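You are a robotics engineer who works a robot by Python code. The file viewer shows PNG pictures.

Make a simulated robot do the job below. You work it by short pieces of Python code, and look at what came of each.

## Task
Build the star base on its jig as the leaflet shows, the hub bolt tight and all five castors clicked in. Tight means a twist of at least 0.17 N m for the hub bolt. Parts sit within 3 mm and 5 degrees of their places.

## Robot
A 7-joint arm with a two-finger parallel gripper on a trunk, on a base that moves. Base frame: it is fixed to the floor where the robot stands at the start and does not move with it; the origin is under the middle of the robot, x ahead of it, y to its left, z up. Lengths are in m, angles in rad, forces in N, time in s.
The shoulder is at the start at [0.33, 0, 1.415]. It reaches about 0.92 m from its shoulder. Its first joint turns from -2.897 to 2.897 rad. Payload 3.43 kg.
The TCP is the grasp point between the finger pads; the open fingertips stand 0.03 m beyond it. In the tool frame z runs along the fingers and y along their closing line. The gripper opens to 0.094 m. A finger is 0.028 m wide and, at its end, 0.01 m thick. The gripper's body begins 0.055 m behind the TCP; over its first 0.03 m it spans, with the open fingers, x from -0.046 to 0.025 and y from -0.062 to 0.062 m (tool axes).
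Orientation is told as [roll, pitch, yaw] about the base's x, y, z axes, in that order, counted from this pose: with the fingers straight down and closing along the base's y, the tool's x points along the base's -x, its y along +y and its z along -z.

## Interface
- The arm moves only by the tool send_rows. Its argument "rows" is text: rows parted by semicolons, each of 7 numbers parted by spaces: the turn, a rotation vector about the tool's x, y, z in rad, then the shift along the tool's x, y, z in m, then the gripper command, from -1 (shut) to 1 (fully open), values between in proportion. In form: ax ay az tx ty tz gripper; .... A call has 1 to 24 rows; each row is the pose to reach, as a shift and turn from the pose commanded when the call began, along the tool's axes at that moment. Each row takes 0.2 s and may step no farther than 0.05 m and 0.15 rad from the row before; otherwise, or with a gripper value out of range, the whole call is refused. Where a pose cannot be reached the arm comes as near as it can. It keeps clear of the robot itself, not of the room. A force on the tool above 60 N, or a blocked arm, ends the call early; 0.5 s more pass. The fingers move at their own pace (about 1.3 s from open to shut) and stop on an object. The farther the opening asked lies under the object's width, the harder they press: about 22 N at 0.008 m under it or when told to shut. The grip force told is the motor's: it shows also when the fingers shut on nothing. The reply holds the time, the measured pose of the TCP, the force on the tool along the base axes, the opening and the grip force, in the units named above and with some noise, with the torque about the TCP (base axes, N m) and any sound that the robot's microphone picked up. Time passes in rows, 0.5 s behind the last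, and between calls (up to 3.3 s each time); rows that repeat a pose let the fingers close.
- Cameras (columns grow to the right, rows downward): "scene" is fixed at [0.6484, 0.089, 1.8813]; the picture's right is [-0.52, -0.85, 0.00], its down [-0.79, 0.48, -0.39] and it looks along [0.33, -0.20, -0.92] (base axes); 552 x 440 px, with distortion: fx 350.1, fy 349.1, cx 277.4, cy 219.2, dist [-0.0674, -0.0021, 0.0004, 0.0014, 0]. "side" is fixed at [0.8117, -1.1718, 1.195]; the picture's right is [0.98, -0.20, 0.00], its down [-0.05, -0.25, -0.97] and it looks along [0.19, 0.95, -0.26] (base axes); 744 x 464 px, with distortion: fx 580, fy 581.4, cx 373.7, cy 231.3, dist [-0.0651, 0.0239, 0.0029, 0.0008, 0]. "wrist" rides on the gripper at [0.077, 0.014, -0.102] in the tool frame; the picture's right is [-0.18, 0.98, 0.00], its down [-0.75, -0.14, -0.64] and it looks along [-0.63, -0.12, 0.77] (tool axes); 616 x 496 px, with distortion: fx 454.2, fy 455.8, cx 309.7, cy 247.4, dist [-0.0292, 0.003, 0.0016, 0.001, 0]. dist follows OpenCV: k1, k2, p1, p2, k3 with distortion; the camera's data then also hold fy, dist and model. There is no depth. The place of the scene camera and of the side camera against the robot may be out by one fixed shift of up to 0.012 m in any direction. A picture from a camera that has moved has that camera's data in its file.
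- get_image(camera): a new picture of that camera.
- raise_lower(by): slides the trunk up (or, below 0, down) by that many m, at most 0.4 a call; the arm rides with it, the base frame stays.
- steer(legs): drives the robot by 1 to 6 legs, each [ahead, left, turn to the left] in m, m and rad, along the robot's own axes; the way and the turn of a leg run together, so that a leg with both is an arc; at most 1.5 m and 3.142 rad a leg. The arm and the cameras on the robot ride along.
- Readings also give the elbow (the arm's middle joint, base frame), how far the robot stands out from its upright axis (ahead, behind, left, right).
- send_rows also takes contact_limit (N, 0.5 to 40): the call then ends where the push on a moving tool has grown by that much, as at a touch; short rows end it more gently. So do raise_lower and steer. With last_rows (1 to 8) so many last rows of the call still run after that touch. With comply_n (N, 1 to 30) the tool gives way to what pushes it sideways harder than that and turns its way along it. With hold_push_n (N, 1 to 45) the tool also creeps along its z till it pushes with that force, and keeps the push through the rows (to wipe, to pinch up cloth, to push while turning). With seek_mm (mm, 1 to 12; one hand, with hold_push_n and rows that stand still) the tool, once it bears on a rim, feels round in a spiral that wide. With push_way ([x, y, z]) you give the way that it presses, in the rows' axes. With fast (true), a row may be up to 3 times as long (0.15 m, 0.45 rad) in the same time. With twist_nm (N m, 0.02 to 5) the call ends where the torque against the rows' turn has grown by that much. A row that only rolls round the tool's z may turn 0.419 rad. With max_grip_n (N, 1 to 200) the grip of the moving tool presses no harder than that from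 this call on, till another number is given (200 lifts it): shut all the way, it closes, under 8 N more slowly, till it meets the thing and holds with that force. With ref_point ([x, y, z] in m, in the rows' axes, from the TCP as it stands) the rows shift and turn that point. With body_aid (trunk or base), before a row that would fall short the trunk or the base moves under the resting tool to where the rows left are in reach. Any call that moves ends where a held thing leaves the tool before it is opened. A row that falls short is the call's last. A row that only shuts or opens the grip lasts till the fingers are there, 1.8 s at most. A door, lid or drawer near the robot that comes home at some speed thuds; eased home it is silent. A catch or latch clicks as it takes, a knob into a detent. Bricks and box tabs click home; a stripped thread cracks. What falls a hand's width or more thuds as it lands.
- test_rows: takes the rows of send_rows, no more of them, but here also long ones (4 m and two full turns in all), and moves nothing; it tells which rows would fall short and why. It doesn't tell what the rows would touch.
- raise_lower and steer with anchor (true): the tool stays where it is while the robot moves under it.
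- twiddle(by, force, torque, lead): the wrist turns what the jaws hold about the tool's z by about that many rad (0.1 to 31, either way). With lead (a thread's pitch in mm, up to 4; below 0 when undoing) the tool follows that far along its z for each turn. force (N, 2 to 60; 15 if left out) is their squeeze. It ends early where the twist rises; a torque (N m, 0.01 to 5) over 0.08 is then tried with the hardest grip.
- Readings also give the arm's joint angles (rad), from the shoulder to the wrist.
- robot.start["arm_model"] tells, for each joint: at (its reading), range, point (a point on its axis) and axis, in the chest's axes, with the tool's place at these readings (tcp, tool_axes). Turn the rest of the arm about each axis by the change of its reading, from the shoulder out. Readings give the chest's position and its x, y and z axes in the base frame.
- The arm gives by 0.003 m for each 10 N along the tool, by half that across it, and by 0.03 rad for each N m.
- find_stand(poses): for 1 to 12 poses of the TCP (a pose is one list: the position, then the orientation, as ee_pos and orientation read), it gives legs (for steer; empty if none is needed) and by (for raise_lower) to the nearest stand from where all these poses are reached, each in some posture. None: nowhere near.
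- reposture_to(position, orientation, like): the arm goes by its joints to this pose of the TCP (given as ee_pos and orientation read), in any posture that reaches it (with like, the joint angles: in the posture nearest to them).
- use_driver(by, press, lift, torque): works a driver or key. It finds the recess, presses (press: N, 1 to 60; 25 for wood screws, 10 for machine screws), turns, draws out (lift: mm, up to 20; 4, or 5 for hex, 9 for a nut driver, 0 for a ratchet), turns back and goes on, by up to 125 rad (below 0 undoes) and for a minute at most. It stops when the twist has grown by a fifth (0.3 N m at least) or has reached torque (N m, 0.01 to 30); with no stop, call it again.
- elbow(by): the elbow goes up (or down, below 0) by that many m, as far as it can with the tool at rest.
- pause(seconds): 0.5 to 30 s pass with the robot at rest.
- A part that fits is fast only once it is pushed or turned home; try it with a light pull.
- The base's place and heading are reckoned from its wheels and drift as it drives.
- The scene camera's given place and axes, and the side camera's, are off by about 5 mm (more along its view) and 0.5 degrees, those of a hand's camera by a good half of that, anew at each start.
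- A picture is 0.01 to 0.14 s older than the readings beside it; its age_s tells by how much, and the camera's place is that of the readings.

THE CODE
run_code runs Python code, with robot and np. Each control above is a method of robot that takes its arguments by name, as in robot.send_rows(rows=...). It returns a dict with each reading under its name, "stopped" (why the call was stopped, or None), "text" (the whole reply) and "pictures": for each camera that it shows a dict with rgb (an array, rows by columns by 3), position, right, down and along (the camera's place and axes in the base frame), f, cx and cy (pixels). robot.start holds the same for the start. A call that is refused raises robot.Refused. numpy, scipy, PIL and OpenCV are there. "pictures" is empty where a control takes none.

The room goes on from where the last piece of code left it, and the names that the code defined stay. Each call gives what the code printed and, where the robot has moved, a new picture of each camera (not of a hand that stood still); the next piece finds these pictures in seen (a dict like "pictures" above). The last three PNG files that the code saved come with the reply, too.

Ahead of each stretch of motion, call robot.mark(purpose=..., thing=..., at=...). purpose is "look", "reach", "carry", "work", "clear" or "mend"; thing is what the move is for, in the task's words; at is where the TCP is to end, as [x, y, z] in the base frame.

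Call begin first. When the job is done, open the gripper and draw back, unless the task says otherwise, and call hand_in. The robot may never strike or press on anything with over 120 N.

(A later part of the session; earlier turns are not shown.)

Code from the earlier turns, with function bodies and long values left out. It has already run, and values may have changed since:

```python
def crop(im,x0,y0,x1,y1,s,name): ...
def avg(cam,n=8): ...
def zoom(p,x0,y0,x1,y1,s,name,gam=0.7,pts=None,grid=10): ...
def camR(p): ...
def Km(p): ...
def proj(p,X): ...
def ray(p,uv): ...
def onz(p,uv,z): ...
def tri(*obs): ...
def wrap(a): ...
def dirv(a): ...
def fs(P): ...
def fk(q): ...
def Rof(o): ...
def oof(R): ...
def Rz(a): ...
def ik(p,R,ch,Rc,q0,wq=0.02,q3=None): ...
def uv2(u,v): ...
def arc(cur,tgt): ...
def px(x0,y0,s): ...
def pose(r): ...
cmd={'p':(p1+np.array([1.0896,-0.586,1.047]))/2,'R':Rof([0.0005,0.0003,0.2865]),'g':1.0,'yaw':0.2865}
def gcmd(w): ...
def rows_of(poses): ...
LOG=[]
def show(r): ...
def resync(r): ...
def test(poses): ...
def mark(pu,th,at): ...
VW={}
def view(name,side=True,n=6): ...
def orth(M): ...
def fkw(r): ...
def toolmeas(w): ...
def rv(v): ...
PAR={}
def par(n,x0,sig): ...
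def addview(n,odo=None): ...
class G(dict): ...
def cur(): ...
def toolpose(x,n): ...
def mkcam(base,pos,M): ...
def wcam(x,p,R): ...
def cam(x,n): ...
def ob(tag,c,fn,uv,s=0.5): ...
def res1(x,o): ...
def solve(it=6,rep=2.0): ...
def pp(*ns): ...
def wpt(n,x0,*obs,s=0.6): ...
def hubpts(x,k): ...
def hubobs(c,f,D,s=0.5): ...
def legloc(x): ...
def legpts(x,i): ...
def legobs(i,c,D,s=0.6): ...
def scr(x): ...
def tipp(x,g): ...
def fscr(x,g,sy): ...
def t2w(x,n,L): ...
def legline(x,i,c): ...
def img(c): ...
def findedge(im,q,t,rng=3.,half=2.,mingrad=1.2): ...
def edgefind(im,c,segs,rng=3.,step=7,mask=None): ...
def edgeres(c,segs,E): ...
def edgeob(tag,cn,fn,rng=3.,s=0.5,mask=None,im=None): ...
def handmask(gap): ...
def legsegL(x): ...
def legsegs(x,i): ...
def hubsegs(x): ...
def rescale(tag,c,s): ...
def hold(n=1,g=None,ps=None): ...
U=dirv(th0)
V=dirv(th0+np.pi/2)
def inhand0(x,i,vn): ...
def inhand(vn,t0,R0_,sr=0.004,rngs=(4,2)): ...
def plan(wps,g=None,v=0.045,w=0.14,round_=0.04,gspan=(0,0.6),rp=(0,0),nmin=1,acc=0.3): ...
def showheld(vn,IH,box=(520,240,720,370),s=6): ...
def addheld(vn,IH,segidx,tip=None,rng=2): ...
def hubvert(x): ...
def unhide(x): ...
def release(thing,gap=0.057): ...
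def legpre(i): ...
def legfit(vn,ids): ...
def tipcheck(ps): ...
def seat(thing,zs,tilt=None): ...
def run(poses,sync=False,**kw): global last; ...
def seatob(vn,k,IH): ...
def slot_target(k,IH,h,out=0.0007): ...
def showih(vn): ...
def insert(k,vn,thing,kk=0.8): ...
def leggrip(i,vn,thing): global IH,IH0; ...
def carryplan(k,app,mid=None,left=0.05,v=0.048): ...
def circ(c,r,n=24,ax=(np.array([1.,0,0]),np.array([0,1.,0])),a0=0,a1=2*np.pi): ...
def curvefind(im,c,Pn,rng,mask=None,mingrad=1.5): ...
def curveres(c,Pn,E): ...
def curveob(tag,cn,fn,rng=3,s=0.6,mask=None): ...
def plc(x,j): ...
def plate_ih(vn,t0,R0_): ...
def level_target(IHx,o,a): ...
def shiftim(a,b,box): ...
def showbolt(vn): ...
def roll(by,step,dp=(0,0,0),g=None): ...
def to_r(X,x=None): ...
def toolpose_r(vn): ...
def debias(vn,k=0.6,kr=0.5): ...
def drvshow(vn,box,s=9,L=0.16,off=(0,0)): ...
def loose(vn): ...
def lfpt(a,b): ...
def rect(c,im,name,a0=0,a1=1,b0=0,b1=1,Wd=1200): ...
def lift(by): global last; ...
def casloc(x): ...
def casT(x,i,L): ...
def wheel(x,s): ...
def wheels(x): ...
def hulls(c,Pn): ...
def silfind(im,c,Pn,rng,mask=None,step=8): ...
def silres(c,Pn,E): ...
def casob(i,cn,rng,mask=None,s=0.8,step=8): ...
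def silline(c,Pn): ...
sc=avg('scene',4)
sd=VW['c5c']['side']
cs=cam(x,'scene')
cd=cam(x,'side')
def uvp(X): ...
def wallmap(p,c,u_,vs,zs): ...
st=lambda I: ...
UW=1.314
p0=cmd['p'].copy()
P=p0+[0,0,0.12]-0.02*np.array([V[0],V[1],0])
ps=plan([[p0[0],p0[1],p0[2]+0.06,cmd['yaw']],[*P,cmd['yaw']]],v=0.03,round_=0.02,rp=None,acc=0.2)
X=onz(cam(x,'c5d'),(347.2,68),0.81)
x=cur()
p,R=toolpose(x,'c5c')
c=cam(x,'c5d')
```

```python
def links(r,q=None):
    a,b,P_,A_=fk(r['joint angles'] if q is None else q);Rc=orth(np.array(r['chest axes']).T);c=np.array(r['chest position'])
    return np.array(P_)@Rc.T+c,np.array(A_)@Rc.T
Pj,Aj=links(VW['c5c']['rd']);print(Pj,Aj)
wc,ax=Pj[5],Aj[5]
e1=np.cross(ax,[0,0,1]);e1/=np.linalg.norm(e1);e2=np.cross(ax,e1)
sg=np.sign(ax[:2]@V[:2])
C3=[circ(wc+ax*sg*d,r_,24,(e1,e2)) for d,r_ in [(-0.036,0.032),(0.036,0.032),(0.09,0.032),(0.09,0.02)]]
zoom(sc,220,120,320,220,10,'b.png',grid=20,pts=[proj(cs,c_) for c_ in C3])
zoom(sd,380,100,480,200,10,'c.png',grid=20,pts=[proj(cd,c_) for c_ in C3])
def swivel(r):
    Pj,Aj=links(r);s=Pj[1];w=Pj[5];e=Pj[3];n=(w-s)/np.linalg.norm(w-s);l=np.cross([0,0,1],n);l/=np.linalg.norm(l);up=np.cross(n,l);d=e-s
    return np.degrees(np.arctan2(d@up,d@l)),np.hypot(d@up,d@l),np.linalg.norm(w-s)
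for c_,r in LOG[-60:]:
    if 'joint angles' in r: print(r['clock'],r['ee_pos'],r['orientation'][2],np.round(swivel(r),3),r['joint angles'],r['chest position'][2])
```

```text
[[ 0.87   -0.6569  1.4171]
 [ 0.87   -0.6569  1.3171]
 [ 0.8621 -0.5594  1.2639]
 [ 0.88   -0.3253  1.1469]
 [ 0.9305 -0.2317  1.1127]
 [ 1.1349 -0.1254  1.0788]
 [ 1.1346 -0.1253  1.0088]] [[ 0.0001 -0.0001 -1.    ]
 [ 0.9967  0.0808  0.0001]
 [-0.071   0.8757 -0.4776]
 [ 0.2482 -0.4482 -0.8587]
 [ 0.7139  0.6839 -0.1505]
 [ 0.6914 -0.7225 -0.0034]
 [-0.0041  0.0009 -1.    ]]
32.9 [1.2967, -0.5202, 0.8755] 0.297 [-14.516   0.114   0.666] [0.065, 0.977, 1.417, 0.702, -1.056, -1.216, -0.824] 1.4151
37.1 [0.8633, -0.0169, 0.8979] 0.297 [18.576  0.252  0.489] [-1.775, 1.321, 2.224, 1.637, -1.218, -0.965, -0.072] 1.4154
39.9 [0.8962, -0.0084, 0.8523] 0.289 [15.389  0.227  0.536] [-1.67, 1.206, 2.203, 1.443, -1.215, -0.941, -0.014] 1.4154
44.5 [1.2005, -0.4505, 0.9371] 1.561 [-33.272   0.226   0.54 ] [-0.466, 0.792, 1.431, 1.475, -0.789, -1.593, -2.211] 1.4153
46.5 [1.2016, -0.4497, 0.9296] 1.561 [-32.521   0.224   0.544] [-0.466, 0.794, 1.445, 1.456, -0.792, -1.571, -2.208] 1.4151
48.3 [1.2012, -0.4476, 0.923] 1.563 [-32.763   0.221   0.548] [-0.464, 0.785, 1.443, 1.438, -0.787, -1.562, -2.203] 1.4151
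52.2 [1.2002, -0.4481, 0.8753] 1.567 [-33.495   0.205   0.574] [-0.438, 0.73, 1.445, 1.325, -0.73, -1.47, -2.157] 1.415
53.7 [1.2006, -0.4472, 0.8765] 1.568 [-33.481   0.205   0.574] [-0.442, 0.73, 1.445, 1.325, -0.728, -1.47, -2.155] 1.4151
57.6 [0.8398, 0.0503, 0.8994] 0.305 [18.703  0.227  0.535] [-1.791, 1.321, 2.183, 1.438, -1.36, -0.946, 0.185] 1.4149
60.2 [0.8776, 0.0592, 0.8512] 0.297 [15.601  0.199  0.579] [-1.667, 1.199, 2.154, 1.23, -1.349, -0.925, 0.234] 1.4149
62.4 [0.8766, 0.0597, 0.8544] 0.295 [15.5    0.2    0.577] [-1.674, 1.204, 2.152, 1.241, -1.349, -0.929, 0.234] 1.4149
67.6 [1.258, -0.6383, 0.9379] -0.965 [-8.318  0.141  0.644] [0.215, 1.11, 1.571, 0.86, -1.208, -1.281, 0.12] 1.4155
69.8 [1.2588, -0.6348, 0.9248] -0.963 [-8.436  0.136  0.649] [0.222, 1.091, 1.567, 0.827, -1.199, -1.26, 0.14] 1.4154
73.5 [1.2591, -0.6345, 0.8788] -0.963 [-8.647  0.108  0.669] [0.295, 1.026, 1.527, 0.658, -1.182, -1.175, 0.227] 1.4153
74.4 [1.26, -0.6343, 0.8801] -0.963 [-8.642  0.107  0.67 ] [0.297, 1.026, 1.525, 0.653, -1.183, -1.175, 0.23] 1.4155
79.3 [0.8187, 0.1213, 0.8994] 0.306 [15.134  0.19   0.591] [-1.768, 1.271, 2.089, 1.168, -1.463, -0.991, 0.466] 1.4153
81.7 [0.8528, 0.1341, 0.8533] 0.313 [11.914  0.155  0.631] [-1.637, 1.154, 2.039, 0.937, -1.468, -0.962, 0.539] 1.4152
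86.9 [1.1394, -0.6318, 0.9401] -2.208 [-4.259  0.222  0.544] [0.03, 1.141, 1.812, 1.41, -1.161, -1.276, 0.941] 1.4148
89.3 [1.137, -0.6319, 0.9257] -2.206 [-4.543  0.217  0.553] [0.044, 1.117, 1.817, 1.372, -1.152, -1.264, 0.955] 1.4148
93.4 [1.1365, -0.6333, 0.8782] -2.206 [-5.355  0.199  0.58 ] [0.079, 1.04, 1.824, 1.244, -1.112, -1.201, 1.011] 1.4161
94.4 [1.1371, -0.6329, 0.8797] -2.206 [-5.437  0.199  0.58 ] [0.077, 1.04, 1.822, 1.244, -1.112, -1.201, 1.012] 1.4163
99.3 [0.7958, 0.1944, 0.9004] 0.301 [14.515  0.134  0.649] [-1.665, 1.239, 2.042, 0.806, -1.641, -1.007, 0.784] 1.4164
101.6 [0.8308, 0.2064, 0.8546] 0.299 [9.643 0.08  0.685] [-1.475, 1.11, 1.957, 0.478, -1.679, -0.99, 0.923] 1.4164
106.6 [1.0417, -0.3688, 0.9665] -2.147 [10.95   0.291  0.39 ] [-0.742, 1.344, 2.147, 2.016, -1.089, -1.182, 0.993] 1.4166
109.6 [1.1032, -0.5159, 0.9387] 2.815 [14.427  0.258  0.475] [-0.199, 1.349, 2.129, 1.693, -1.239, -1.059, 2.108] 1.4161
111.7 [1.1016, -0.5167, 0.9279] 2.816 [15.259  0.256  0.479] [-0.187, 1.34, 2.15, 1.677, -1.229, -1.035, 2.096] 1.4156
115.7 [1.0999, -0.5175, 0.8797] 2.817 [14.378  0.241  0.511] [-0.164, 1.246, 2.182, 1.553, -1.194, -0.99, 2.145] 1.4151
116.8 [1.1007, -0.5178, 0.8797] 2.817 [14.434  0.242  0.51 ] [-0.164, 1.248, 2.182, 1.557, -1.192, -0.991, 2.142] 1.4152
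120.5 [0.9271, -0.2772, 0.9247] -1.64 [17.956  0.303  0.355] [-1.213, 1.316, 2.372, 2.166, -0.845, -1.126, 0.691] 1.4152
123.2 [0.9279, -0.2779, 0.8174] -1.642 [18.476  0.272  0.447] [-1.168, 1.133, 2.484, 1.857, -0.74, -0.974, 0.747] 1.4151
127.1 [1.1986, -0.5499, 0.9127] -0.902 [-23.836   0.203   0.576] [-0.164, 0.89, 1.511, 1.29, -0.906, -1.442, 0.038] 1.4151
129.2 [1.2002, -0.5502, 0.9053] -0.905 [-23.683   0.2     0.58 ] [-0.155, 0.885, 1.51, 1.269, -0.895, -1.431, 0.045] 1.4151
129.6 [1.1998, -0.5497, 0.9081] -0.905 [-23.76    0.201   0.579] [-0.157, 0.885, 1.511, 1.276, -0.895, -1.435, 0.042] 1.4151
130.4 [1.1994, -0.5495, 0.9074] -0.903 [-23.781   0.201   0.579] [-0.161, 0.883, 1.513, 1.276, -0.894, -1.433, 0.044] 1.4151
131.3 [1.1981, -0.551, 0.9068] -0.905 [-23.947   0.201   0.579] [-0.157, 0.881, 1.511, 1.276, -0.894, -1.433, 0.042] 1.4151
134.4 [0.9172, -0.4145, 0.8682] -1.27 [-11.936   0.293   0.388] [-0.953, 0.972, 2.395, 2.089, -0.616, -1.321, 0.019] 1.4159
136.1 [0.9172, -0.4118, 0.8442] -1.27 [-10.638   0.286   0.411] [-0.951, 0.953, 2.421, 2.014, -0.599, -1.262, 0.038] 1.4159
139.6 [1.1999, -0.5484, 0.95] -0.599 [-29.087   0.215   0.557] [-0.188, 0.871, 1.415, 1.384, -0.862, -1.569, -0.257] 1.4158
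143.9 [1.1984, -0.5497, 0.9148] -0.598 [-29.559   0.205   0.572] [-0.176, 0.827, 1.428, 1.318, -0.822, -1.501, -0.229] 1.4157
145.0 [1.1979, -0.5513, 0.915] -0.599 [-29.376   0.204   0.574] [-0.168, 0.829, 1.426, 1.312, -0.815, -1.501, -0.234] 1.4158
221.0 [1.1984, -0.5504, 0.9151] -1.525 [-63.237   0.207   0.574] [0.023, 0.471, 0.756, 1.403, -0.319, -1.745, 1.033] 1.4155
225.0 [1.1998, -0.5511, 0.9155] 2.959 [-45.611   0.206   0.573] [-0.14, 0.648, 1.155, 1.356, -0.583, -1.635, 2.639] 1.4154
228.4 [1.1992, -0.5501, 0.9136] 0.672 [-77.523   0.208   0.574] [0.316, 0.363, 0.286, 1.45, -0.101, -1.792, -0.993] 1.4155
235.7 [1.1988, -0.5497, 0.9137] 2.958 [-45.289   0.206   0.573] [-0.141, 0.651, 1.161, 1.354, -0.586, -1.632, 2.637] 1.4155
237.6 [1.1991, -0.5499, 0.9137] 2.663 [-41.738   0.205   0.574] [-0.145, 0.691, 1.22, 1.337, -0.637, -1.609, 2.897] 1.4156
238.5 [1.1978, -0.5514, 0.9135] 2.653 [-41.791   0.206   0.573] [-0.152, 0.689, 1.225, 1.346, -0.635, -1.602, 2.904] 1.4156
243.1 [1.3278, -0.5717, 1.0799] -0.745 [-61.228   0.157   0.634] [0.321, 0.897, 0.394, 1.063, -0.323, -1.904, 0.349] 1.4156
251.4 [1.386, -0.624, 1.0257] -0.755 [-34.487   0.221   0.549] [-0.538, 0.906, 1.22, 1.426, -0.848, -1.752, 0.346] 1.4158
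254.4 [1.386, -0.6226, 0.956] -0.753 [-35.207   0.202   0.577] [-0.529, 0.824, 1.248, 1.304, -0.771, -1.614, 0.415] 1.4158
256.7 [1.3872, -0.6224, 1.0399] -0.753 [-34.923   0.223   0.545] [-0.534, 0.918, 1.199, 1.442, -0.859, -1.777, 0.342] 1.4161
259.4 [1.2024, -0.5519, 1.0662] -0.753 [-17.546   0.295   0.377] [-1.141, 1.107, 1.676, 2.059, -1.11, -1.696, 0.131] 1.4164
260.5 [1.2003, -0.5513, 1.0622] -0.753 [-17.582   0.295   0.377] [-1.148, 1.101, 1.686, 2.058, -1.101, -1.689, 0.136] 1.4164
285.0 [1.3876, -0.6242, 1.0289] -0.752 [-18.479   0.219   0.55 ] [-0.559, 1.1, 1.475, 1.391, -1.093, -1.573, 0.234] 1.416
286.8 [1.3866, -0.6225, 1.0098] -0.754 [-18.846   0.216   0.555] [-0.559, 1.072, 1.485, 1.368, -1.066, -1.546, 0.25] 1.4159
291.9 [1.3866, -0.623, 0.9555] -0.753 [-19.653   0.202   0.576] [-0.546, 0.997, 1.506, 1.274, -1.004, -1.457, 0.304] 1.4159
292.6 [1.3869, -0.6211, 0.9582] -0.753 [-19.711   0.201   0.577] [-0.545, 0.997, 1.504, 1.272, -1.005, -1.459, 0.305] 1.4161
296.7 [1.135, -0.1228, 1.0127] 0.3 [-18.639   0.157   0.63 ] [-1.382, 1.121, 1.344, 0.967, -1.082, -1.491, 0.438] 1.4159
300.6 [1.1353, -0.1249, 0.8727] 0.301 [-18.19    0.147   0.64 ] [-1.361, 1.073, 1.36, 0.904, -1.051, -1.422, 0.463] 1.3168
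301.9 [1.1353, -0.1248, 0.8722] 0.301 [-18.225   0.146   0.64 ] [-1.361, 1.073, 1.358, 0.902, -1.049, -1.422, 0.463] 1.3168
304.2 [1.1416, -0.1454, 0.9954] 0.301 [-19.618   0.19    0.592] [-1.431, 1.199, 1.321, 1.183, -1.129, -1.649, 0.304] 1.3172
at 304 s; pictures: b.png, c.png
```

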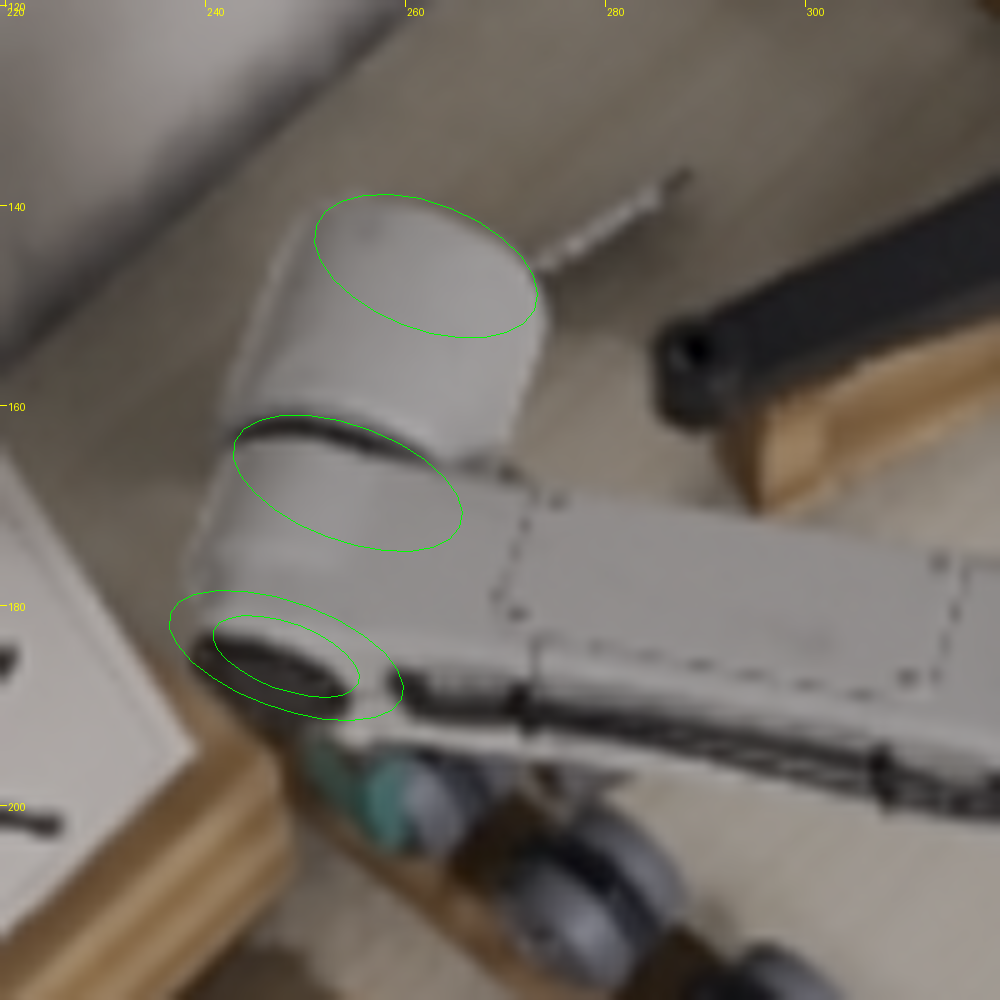

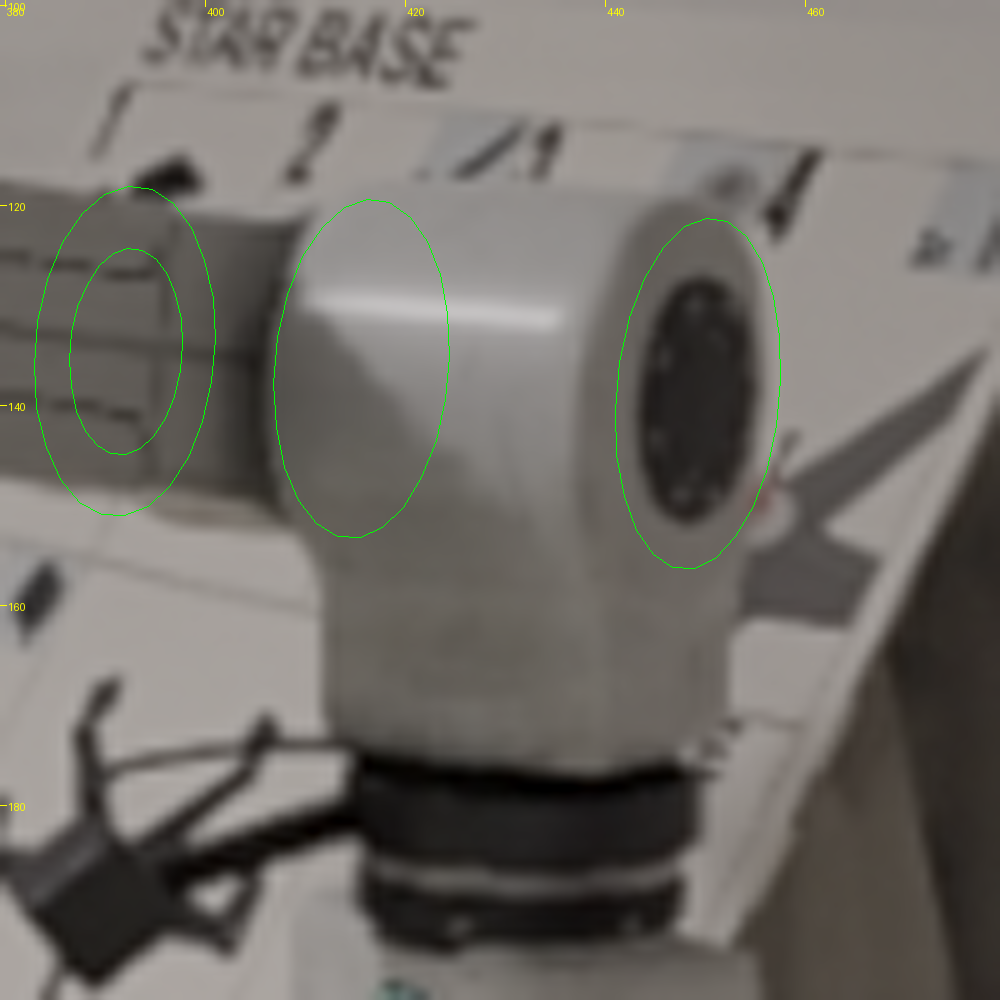

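```python
x=cur()
STEM=np.array([-0.0216,-0.0003,0.0850])
sC=np.array([1.4676,-0.4669,0.8917])
def tcp_for(S,yaw,h,stem=None):
    st_=STEM if stem is None else stem
    return to_r(S)+[0,0,h]-Rof([0,0,yaw])@st_
PC=tcp_for(sC,0.306,0.008);print(PC)
mark('carry','castor',PC)
last=robot.raise_lower(by=0.098,anchor=True);show(last);print(swivel(last))
last=robot.elbow(by=-0.07);show(last);print(swivel(last))
print(np.array(last['ee_pos'])-cmd['p'])
```

```text
[ 1.4473 -0.4728  0.9847]
t 306.1 stop None | pos [1.1408, -0.1448, 0.9934] ori [0.002, 0.004, 0.301] F [0.1, -0.1, -1.2] T [-0.01, -0.02, -0.01] gap 0.0461 grip 21.9
  q [-1.4, 1.089, 1.384, 1.038, -1.061, -1.48, 0.372] elbow [0.8677, -0.3203, 1.2479] chest [0.8698, -0.6571, 1.4136]
(np.float64(-18.559464361513193), np.float64(0.16764045776929135), np.float64(0.6185076352670338))
t 307.4 stop None | pos [1.1411, -0.145, 0.9938] ori [0.001, 0.004, 0.301] F [0.4, -0.4, -1.2] T [-0.01, 0.03, -0.01] gap 0.0461 grip 21.9
  q [-1.29, 0.82, 0.805, 1.112, -0.56, -1.726, 0.569] elbow [0.8937, -0.3685, 1.1815] chest [0.8704, -0.6571, 1.414]
(np.float64(-47.92863508546401), np.float64(0.1702512991728657), np.float64(0.6185348337511797))
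[0.0007 0.0001 0.0023]
at 307 s; pictures: scene, wrist, side
```

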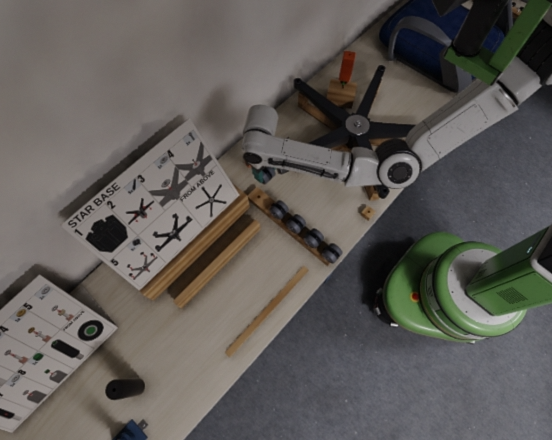

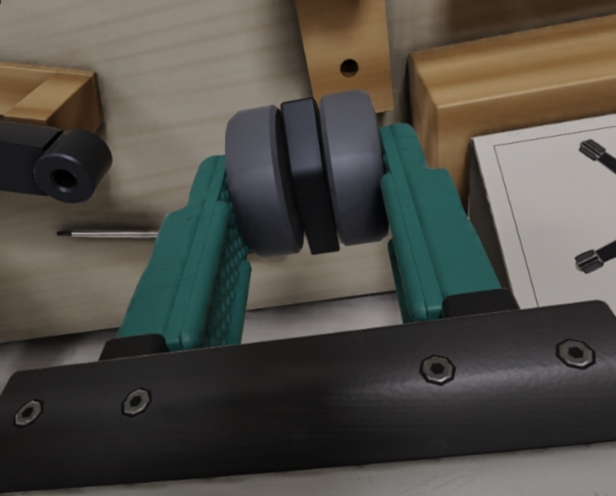

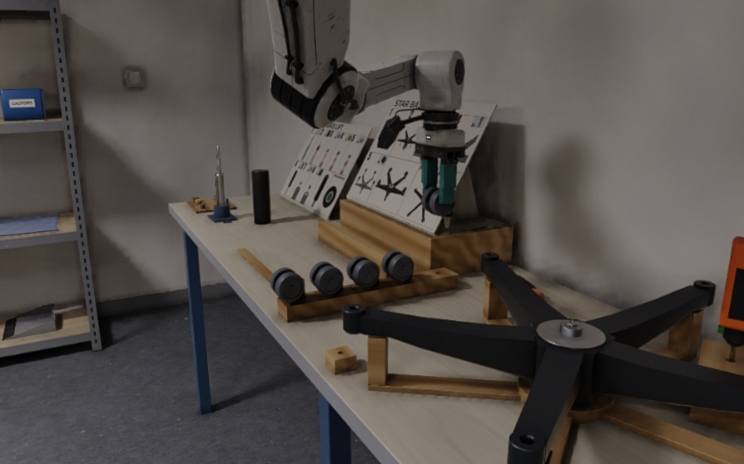

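```python
U3=np.array([U[0],U[1],0]);V3=np.array([V[0],V[1],0])
def wallclear(r):
    Pj,Aj=links(r);wc,ax=Pj[5],Aj[5];ax=ax*np.sign(ax@V3);s=ax@U3;c_=np.sqrt(1-s*s)
    return UW-wc@U3-max(0.09*s+0.03*c_,0.096*s+0.02*c_,0.04),np.degrees(np.arcsin(s))
PH=PC+0.062*V3-0.022*U3+[0,0,0.008]
ps=plan([[*PH,0.306]],v=0.045)
test(plan([[*PH,0.306],[*PC,0.306],[*(PC-[0,0,0.035]),0.306]]))
mark('carry','castor',PC)
run(ps);print(swivel(last),wallclear(last))
view('c5e');addview('c5e','odo2');loose('c5e')
x=cur();c=cam(x,'c5e')
def sockl(c,S): return [proj(c,circ(S,0.007)),proj(c,circ(S-[0,0,.0015],0.0056)),proj(c,circ(S-[0,0,.0008],0.015))]
q=proj(c,sC).ravel().astype(int);print(q)
zoom(VW['c5e'],q[0]-50,q[1]-50,q[0]+50,q[1]+50,8,'a.png',gam=0.5,pts=sockl(c,sC))
cd=cam(x,'side');q2=proj(cd,t2w(x,'c5e',STEM)).ravel();print(q2)
zoom(VW['c5e']['side'],640,230,730,300,12,'b.png',pts=[q2]+sockl(cd,sC))
```

```text
13 rows: every row is in reach
t 310.0 stop None | pos [1.4096, -0.419, 0.9934] ori [0.0, 0.003, 0.31] F [0.2, -0.3, -0.9] T [0.06, 0.0, 0.05] gap 0.0461 grip 21.0
  q [-0.583, 0.829, 0.75, 1.061, -0.536, -1.714, -0.082] elbow [1.0744, -0.4524, 1.186] chest [0.8704, -0.6571, 1.4136]
  >> joints allow a turn about the tool's z of: [3.316, -3.316]
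  err mm [1.7 1.  0.7] mrad [-0.9  2.9  4. ]
(np.float64(-49.07421695372734), np.float64(0.16197392020905352), np.float64(0.627579540807446)) (np.float64(0.051615557307359596), np.float64(4.094636892723848))
[208 190]
[660.8517 263.1035]
at 310 s; pictures: scene, wrist, side, a.png, b.png
```

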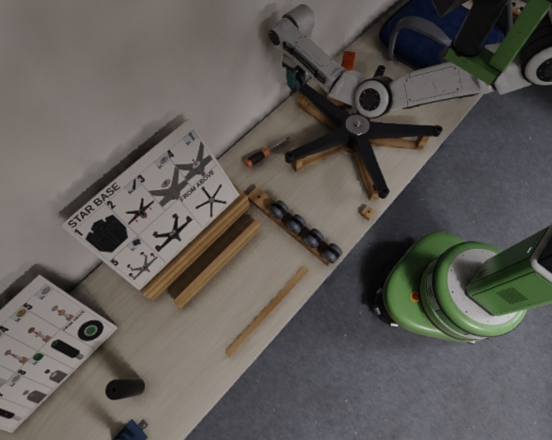

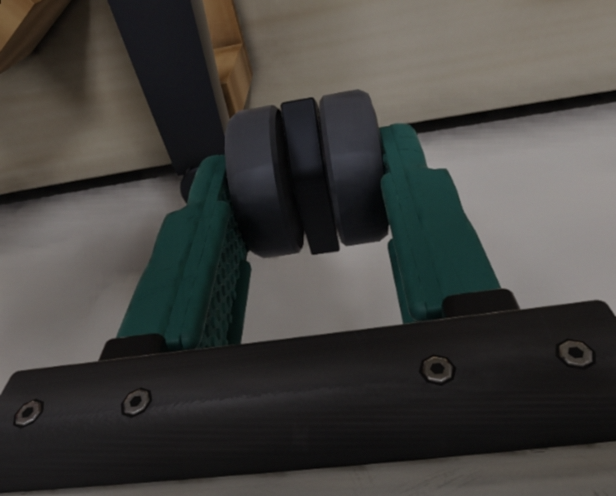

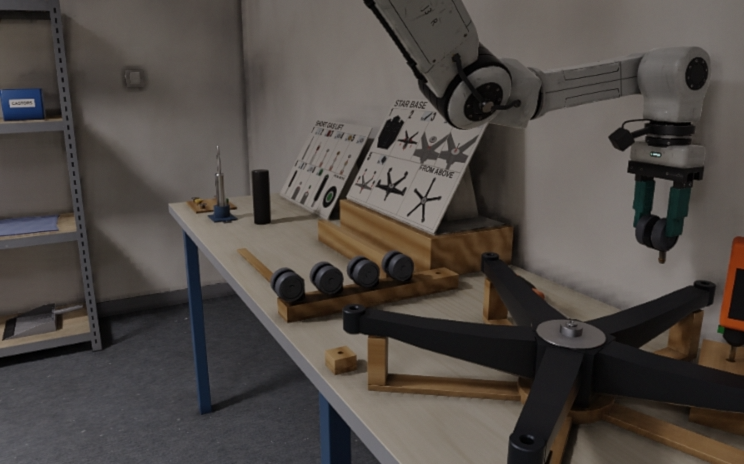

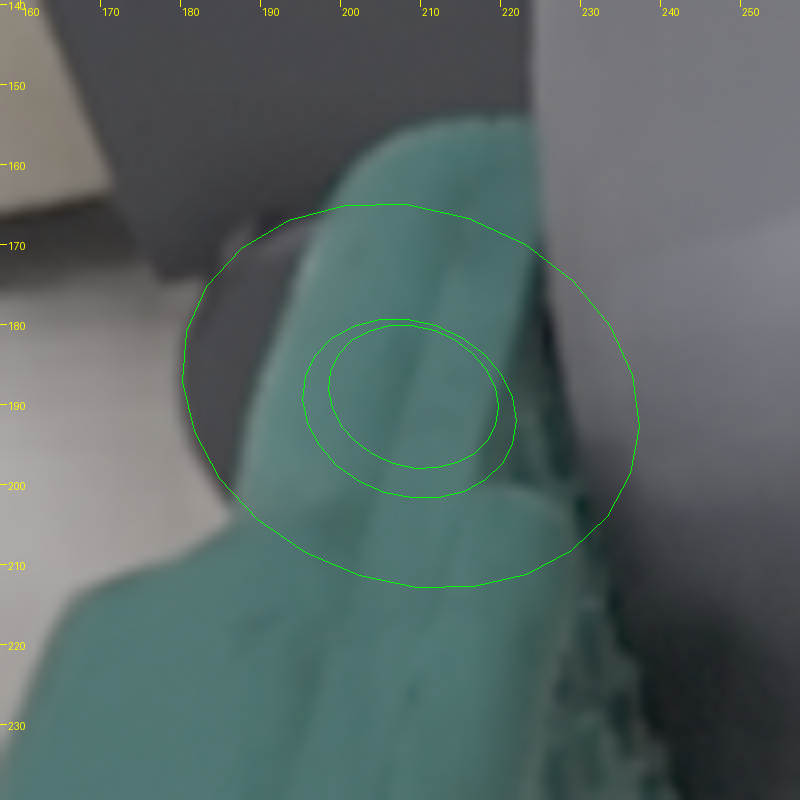

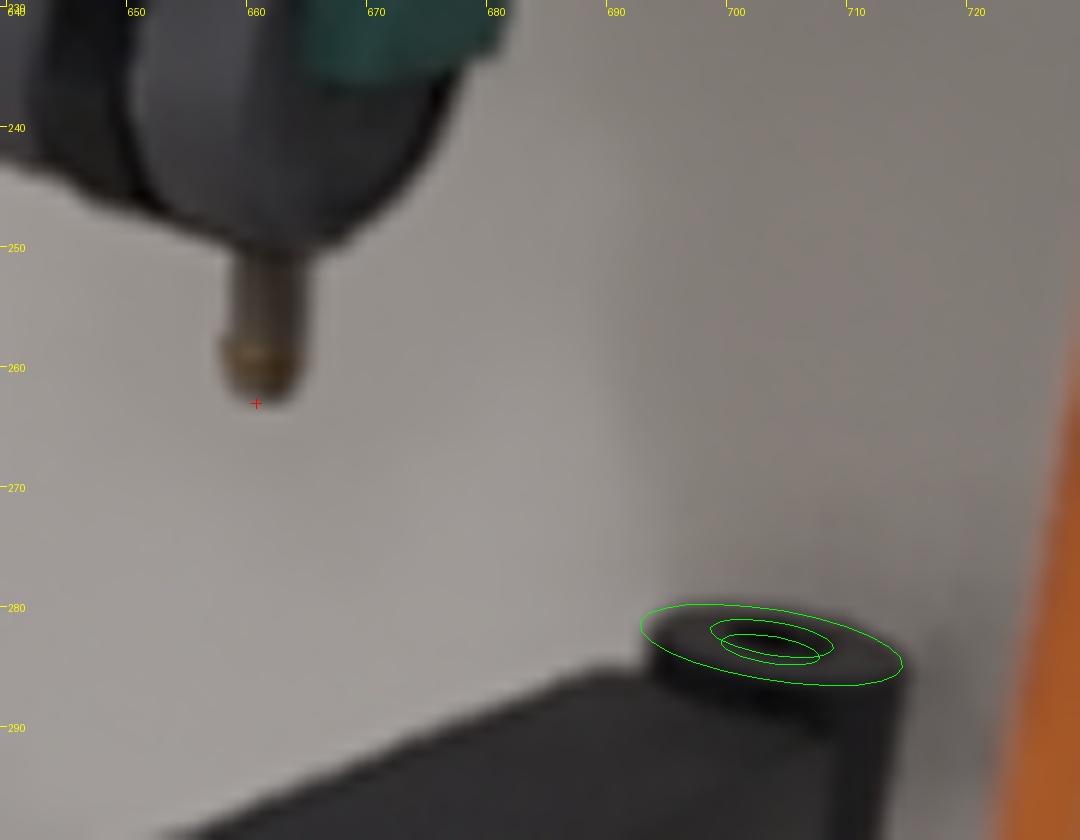

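```python
x=cur()
par('sC',sC,[.0015,.0015,.0007])
ob('sC','side',lambda x:x['sC'],(704.2,282.8),0.4)
ob('sChC',None,lambda x:x['sC']-x['hC'],np.zeros(3),0.0004)
E=curveob('sCrim','c5e',lambda x:circ(x['sC']-[0,0,.0008],0.0152,48),2.5,0.8,mask=lambda q:q[0]<185.5 and 177<q[1]<200)
print(len(E[0]))
def stemline(x,vn,nm,sg,zs=(-0.017,-0.015,-0.013,-0.011,-0.009)):
    P_=t2w(x,vn,np.array([x[nm]+[0,0,z] for z in zs]));d=P_[0]-cam(x,'side')['position'];n=np.cross(d,[0,0,1]);n/=np.linalg.norm(n)
    return P_+sg*0.0047*n
def stemob(vn,nm,rng=2.5):
    x=cur();im=VW[vn]['side']['f32'];Es=[curvefind(im,cam(x,'side'),stemline(x,vn,nm,sg),rng) for sg in(-1,1)]
    f=lambda x:[curveres(cam(x,'side'),stemline(x,vn,nm,sg),E_) for sg,E_ in zip((-1,1),Es)]
    print('stem edge res',f(x))
    if len(Es[0][0]) and len(Es[1][0]): ob('stem@'+vn,None,lambda x:np.array([np.mean([r_.mean() for r_ in f(x)])]),np.zeros(1),0.2)
stemob('c5e','stem5')
ob('stem5_e','side',lambda x:t2w(x,'c5e',x['stem5']),(661.3,262.5),0.4)
par('soff',[0.021],0.003)
ob('soff_rack',None,lambda x:(casT(x,5,np.array([x['soff'][0],0,0]))-x['rh5'])[:2],np.zeros(2),0.0005)
ob('stem5_rack',None,lambda x:np.array([(t2w(x,'c5c',x['stem5'])-x['rh5'])@U3]),np.zeros(1),0.0006)
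solve(4,9);x=cur();print(x['sC'],PAR['sC']['sd'],x['stem5'],x['soff'],x['odo2'])
debias('c5e')
STEM=x['stem5'].copy()
PC=tcp_for(x['sC'],0.306,0.005);print(PC)
mark('carry','castor',PC)
run(plan([[*(PC+[0,0,0.003]),0.306],[*PC,0.306]],v=0.025,round_=0.005));print(wallclear(last))
view('c5f');addview('c5f','odo2');loose('c5f');stemob('c5f','stem5');solve(3,9);x=cur()
print('tip-socket mm',((t2w(x,'c5f',x['stem5'])-x['sC'])*1e3).round(1))
cd=cam(x,'side');q2=proj(cd,t2w(x,'c5f',x['stem5'])).ravel()
zoom(VW['c5f']['side'],670,240,740,300,14,'b.png',pts=[q2]+sockl(cd,x['sC']))
```

```text
8
stem edge res [array([-0.3, -0.1,  0. ]), array([0. , 0.2, 0.3])]
[ 1.4682 -0.4673  0.8918] [0.0006 0.0005 0.0005] [-0.0219 -0.0001  0.0845] [0.0209] [-0.0003  0.0007 -0.0024]
[ 1.4477 -0.4734  0.9813]
t 311.5 stop None | pos [1.4492, -0.4742, 0.9831] ori [0.0, 0.003, 0.31] F [0.3, -0.7, -1.1] T [0.02, 0.02, 0.02] gap 0.0461 grip 21.0
  q [-0.417, 0.869, 0.71, 0.925, -0.525, -1.646, -0.152] elbow [1.1158, -0.4797, 1.1948] chest [0.8705, -0.6571, 1.4135]
  >> joints allow a turn about the tool's z of: [3.316, -3.142]
  err mm [ 1.5 -0.8  1.8] mrad [-0.9  2.9  4. ]
(np.float64(0.027116305139332428), np.float64(8.107472645149956))
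stem edge res [array([-0.9, -0.9, -0.8]), array([-0.6, -0.6, -0.5])]
tip-socket mm [0.8 0.5 6.4]
at 312 s; pictures: scene, wrist, side, b.png
```

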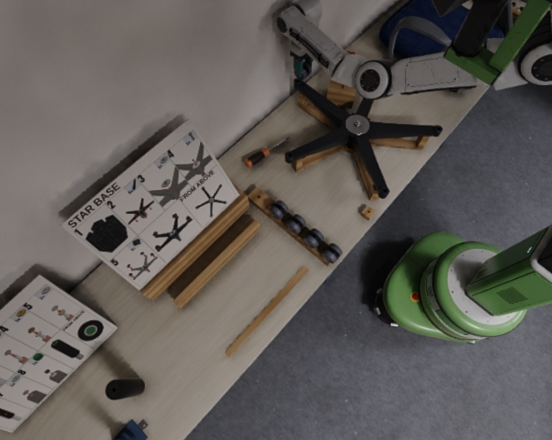

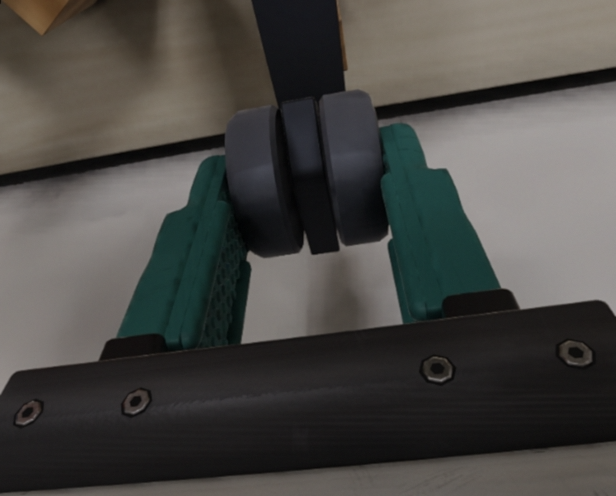

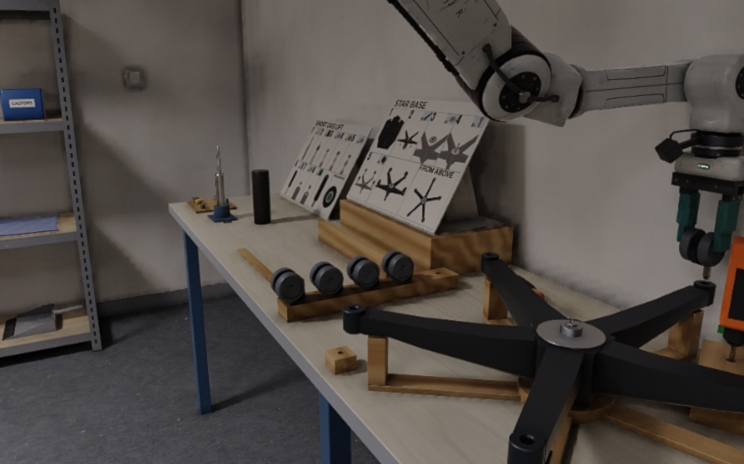

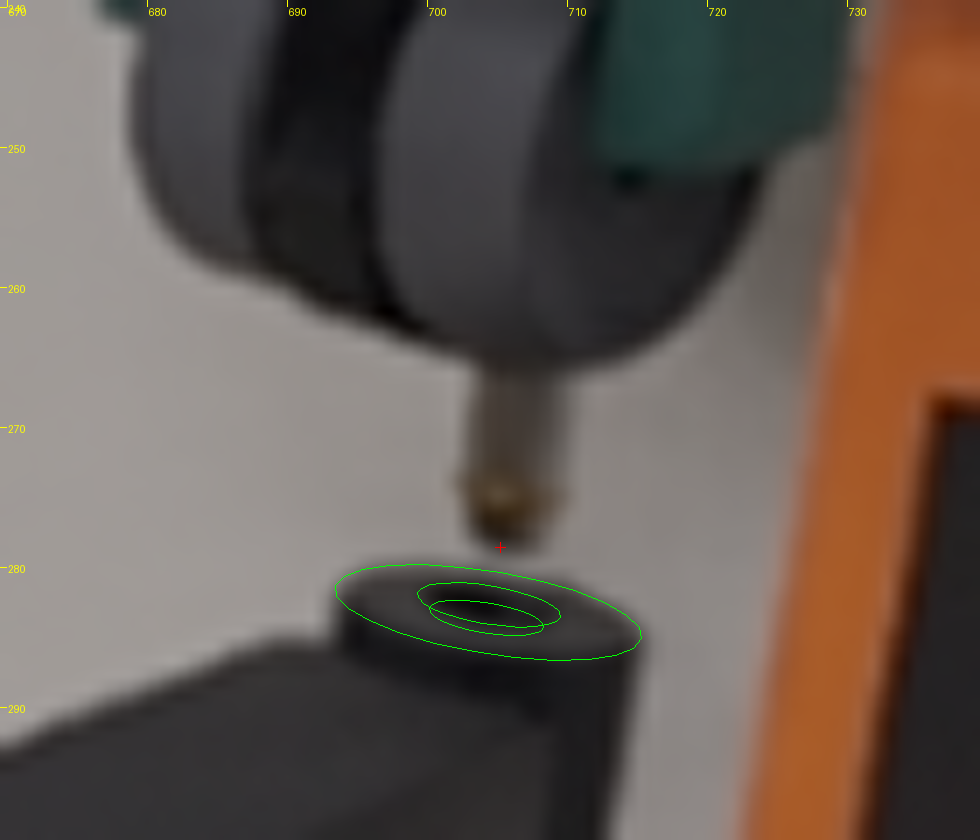

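```python
d=t2w(x,'c5f',x['stem5'])-x['sC']
p0=cmd['p']-0.8*np.array([d[0],d[1],0])
P=p0-[0,0,0.032]
mark('work','castor',P)
run(plan([[*(p0-[0,0,0.004]),cmd['yaw']],[*P,cmd['yaw']]],v=0.004,round_=0.002,rp=None,acc=0.5),contact_limit=8)
print(last['text'])
view('c5g');addview('c5g','odo2');loose('c5g');x=cur()
print('tip-socket mm',((t2w(x,'c5g',x['stem5'])-x['sC'])*1e3).round(1),shiftim(VW['c5f'],VW['c5g'],(275,90,345,255)))
zoom(VW['c5g']['side'],670,240,740,300,14,'b.png',pts=sockl(cd,x['sC'])[2:])
```

```text
t 314.3 stop stopped in row 10: the force on the tool changed by as much as was asked; the commanded pose now lies on the row's line, as far along as the tool got | pos [1.4479, -0.4737, 0.9567] ori [-0.001, 0.0, 0.311] F [4.8, 1.4, 0.0] T [0.06, 0.01, 0.05] gap 0.0461 grip 21.7
  q [-0.396, 0.853, 0.698, 0.853, -0.506, -1.573, -0.129] elbow [1.1177, -0.4854, 1.1888] chest [0.87, -0.6582, 1.414]
  >> joints allow a turn about the tool's z of: [3.316, -3.142]
  >> heard: snap
  >> stopped in row 10: the force on the tool changed by as much as was asked; the commanded pose now lies on the row's line, as far along as the tool got
  err mm [0.8 0.1 0. ] mrad [-1.  -0.3  5. ]
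clock: 314.3
ee_pos: [1.4479, -0.4737, 0.9567]
orientation: [-0.001, 0.0, 0.311]
ft_force: [4.8, 1.4, 0.0]
torque: [0.06, 0.01, 0.05]
finger_gap: 0.0461
grasp_force: 21.7
joint angles: [-0.396, 0.853, 0.698, 0.853, -0.506, -1.573, -0.129]
elbow: [1.1177, -0.4854, 1.1888]
joints allow a turn about the tool's z of: [3.316, -3.142]
trunk travel left (down, up): [-0.609, 0.001]
robot x, y, heading: [0.5545, -0.7504, 0.29]
stands out: [0.984, 0.449, 0.33, 0.321]
chest position: [0.87, -0.6582, 1.414]
chest axes: [[0.958, 0.2867, -0.0004], [-0.2867, 0.958, -0.0001], [0.0004, 0.0002, 1.0]]
heard: snap
stopped in row 10: the force on the tool changed by as much as was asked; the commanded pose now lies on the row's line, as far along as the tool got
tip-socket mm [  0.4   0.1 -20.9] (array([0.1972, 0.3668]), 0.9716779121992605)
at 314 s; pictures: scene, wrist, side, b.png
```

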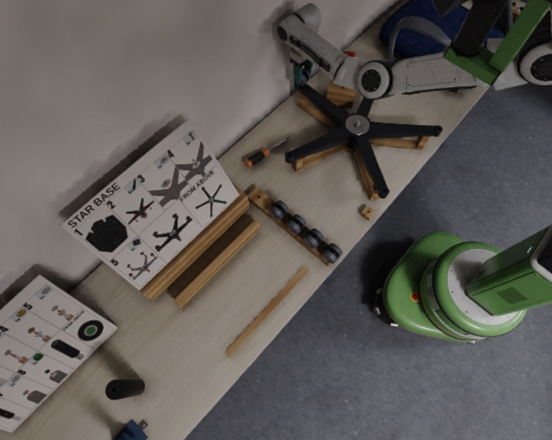

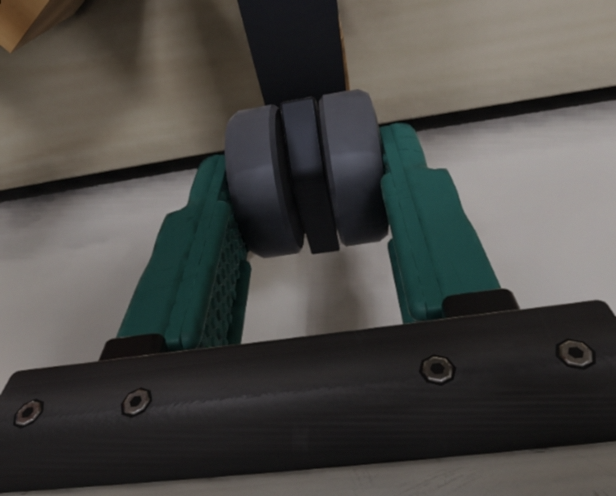

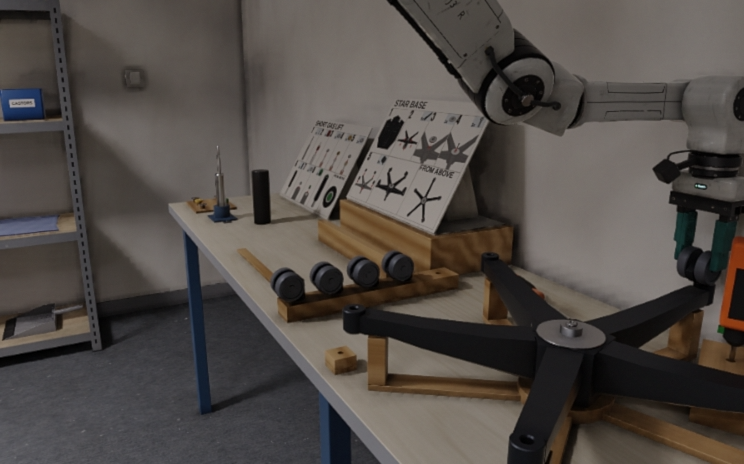

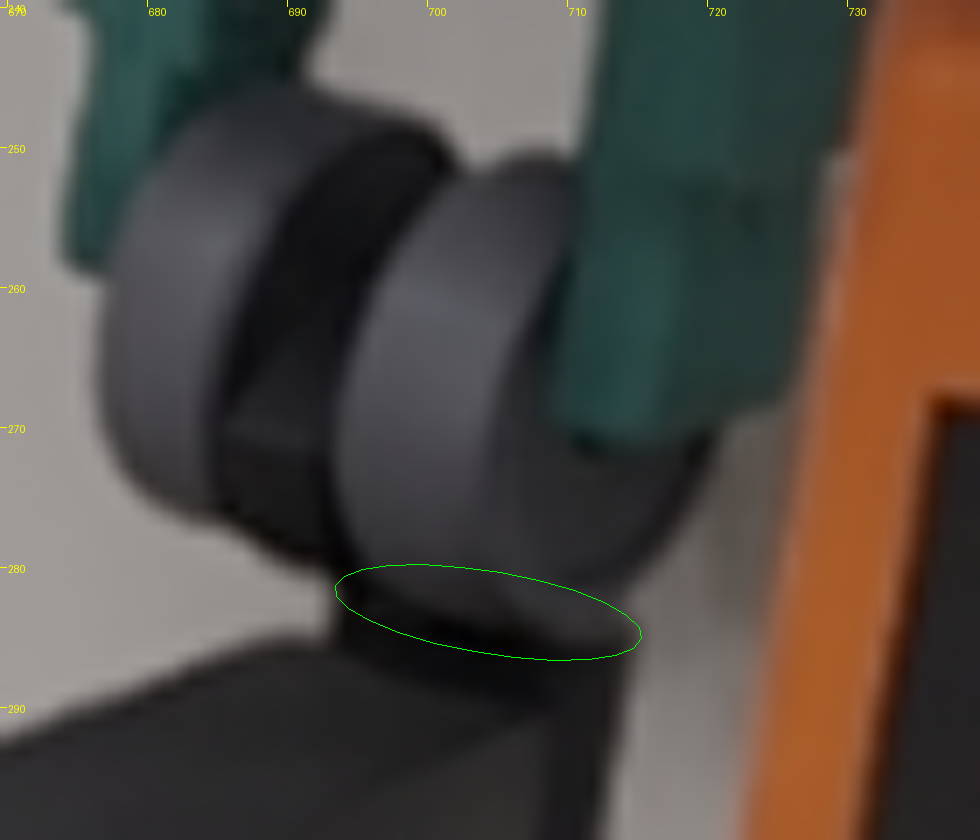

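```python
p0=cmd['p']+0.0005*U3
mark('work','castor',p0-[0,0,0.003])
ps=plan([[*(p0-[0,0,0.003]),cmd['yaw']]],v=0.0015,rp=None,acc=1)
run(ps+hold(2,ps=ps),contact_limit=14)
view('c5h');addview('c5h','odo2');loose('c5h');x=cur()
print('tip-socket mm',((t2w(x,'c5h',x['stem5'])-x['sC'])*1e3).round(1),shiftim(VW['c5g'],VW['c5h'],(275,90,345,255)),shiftim(VW['c5g']['side'],VW['c5h']['side'],(674,242,706,278)))
```

```text
t 315.5 stop None | pos [1.4492, -0.4726, 0.9551] ori [-0.003, 0.0, 0.312] F [6.4, 2.7, 4.9] T [0.03, 0.05, 0.22] gap 0.0461 grip 21.3
  q [-0.394, 0.855, 0.696, 0.846, -0.506, -1.571, -0.127] elbow [1.1196, -0.4885, 1.1917] chest [0.8697, -0.6583, 1.4142]
  >> mean force: [5.84, 1.92, 4.58]
  >> joints allow a turn about the tool's z of: [3.142, -3.142]
  err mm [1.6 1.  1.4] mrad [-2.9 -0.9  6. ]
tip-socket mm [  0.9   0.6 -21.7] (array([ 0.0059, -0.0229]), 0.9991479169595521) (array([-0.2213,  0.1927]), 0.9962962245817146)
at 316 s; pictures: scene, wrist, side
```

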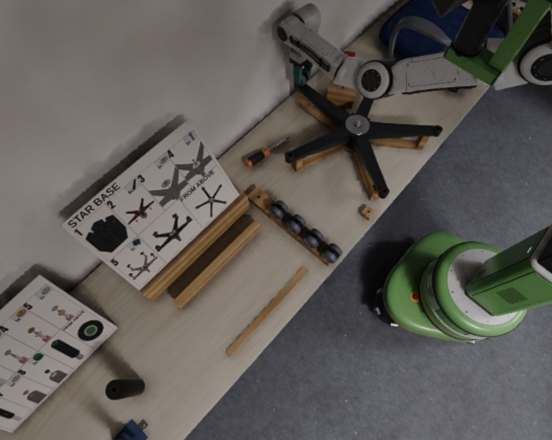

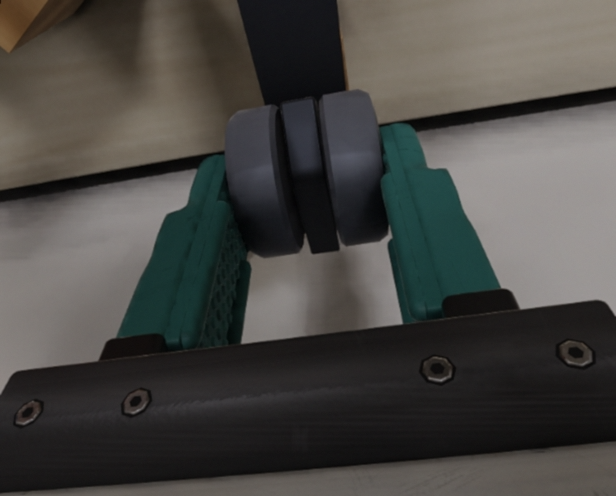

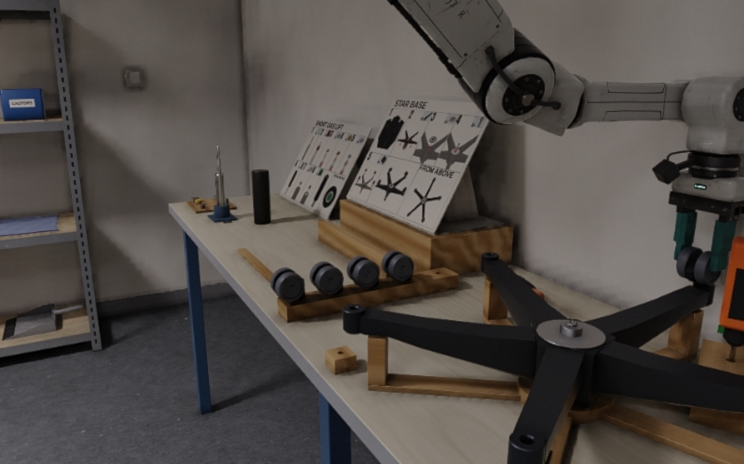

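```python
p0=cmd['p'].copy()
mark('work','castor',p0+[0,0,0.0055])
ps=plan([[*(p0+[0,0,0.0055]),cmd['yaw']]],v=0.002,rp=None,acc=1)
run(ps+hold(2,ps=ps),contact_limit=12)
view('c5i');addview('c5i','odo2');loose('c5i');x=cur()
print('tip-socket mm',((t2w(x,'c5i',x['stem5'])-x['sC'])*1e3).round(1),shiftim(VW['c5h'],VW['c5i'],(275,90,345,255)),'castor',shiftim(VW['c5h']['side'],VW['c5i']['side'],(674,242,706,278)),'leg',shiftim(VW['c5h']['side'],VW['c5i']['side'],(660,284,716,312)))
```

```text
t 316.7 stop None | pos [1.4476, -0.4734, 0.9583] ori [-0.003, -0.004, 0.308] F [5.6, 2.8, -1.3] T [0.06, -0.06, 0.12] gap 0.0461 grip 21.8
  q [-0.4, 0.853, 0.698, 0.867, -0.506, -1.581, -0.129] elbow [1.1188, -0.4855, 1.1924] chest [0.8699, -0.6582, 1.4141]
  >> mean force: [4.95, 1.36, -0.51]
  >> joints allow a turn about the tool's z of: [3.316, -3.142]
  err mm [ 0.   0.2 -0.9] mrad [-1.7 -4.7  2. ]
tip-socket mm [  0.6   0.1 -17.8] (array([-0.037 , -0.3916]), 0.997611485462949) castor (array([ 0.8021, -2.3444]), 0.9939476390304601) leg (array([ 0.4332, -1.5696]), 0.9922273536432862)
at 317 s; pictures: scene, wrist, side
```

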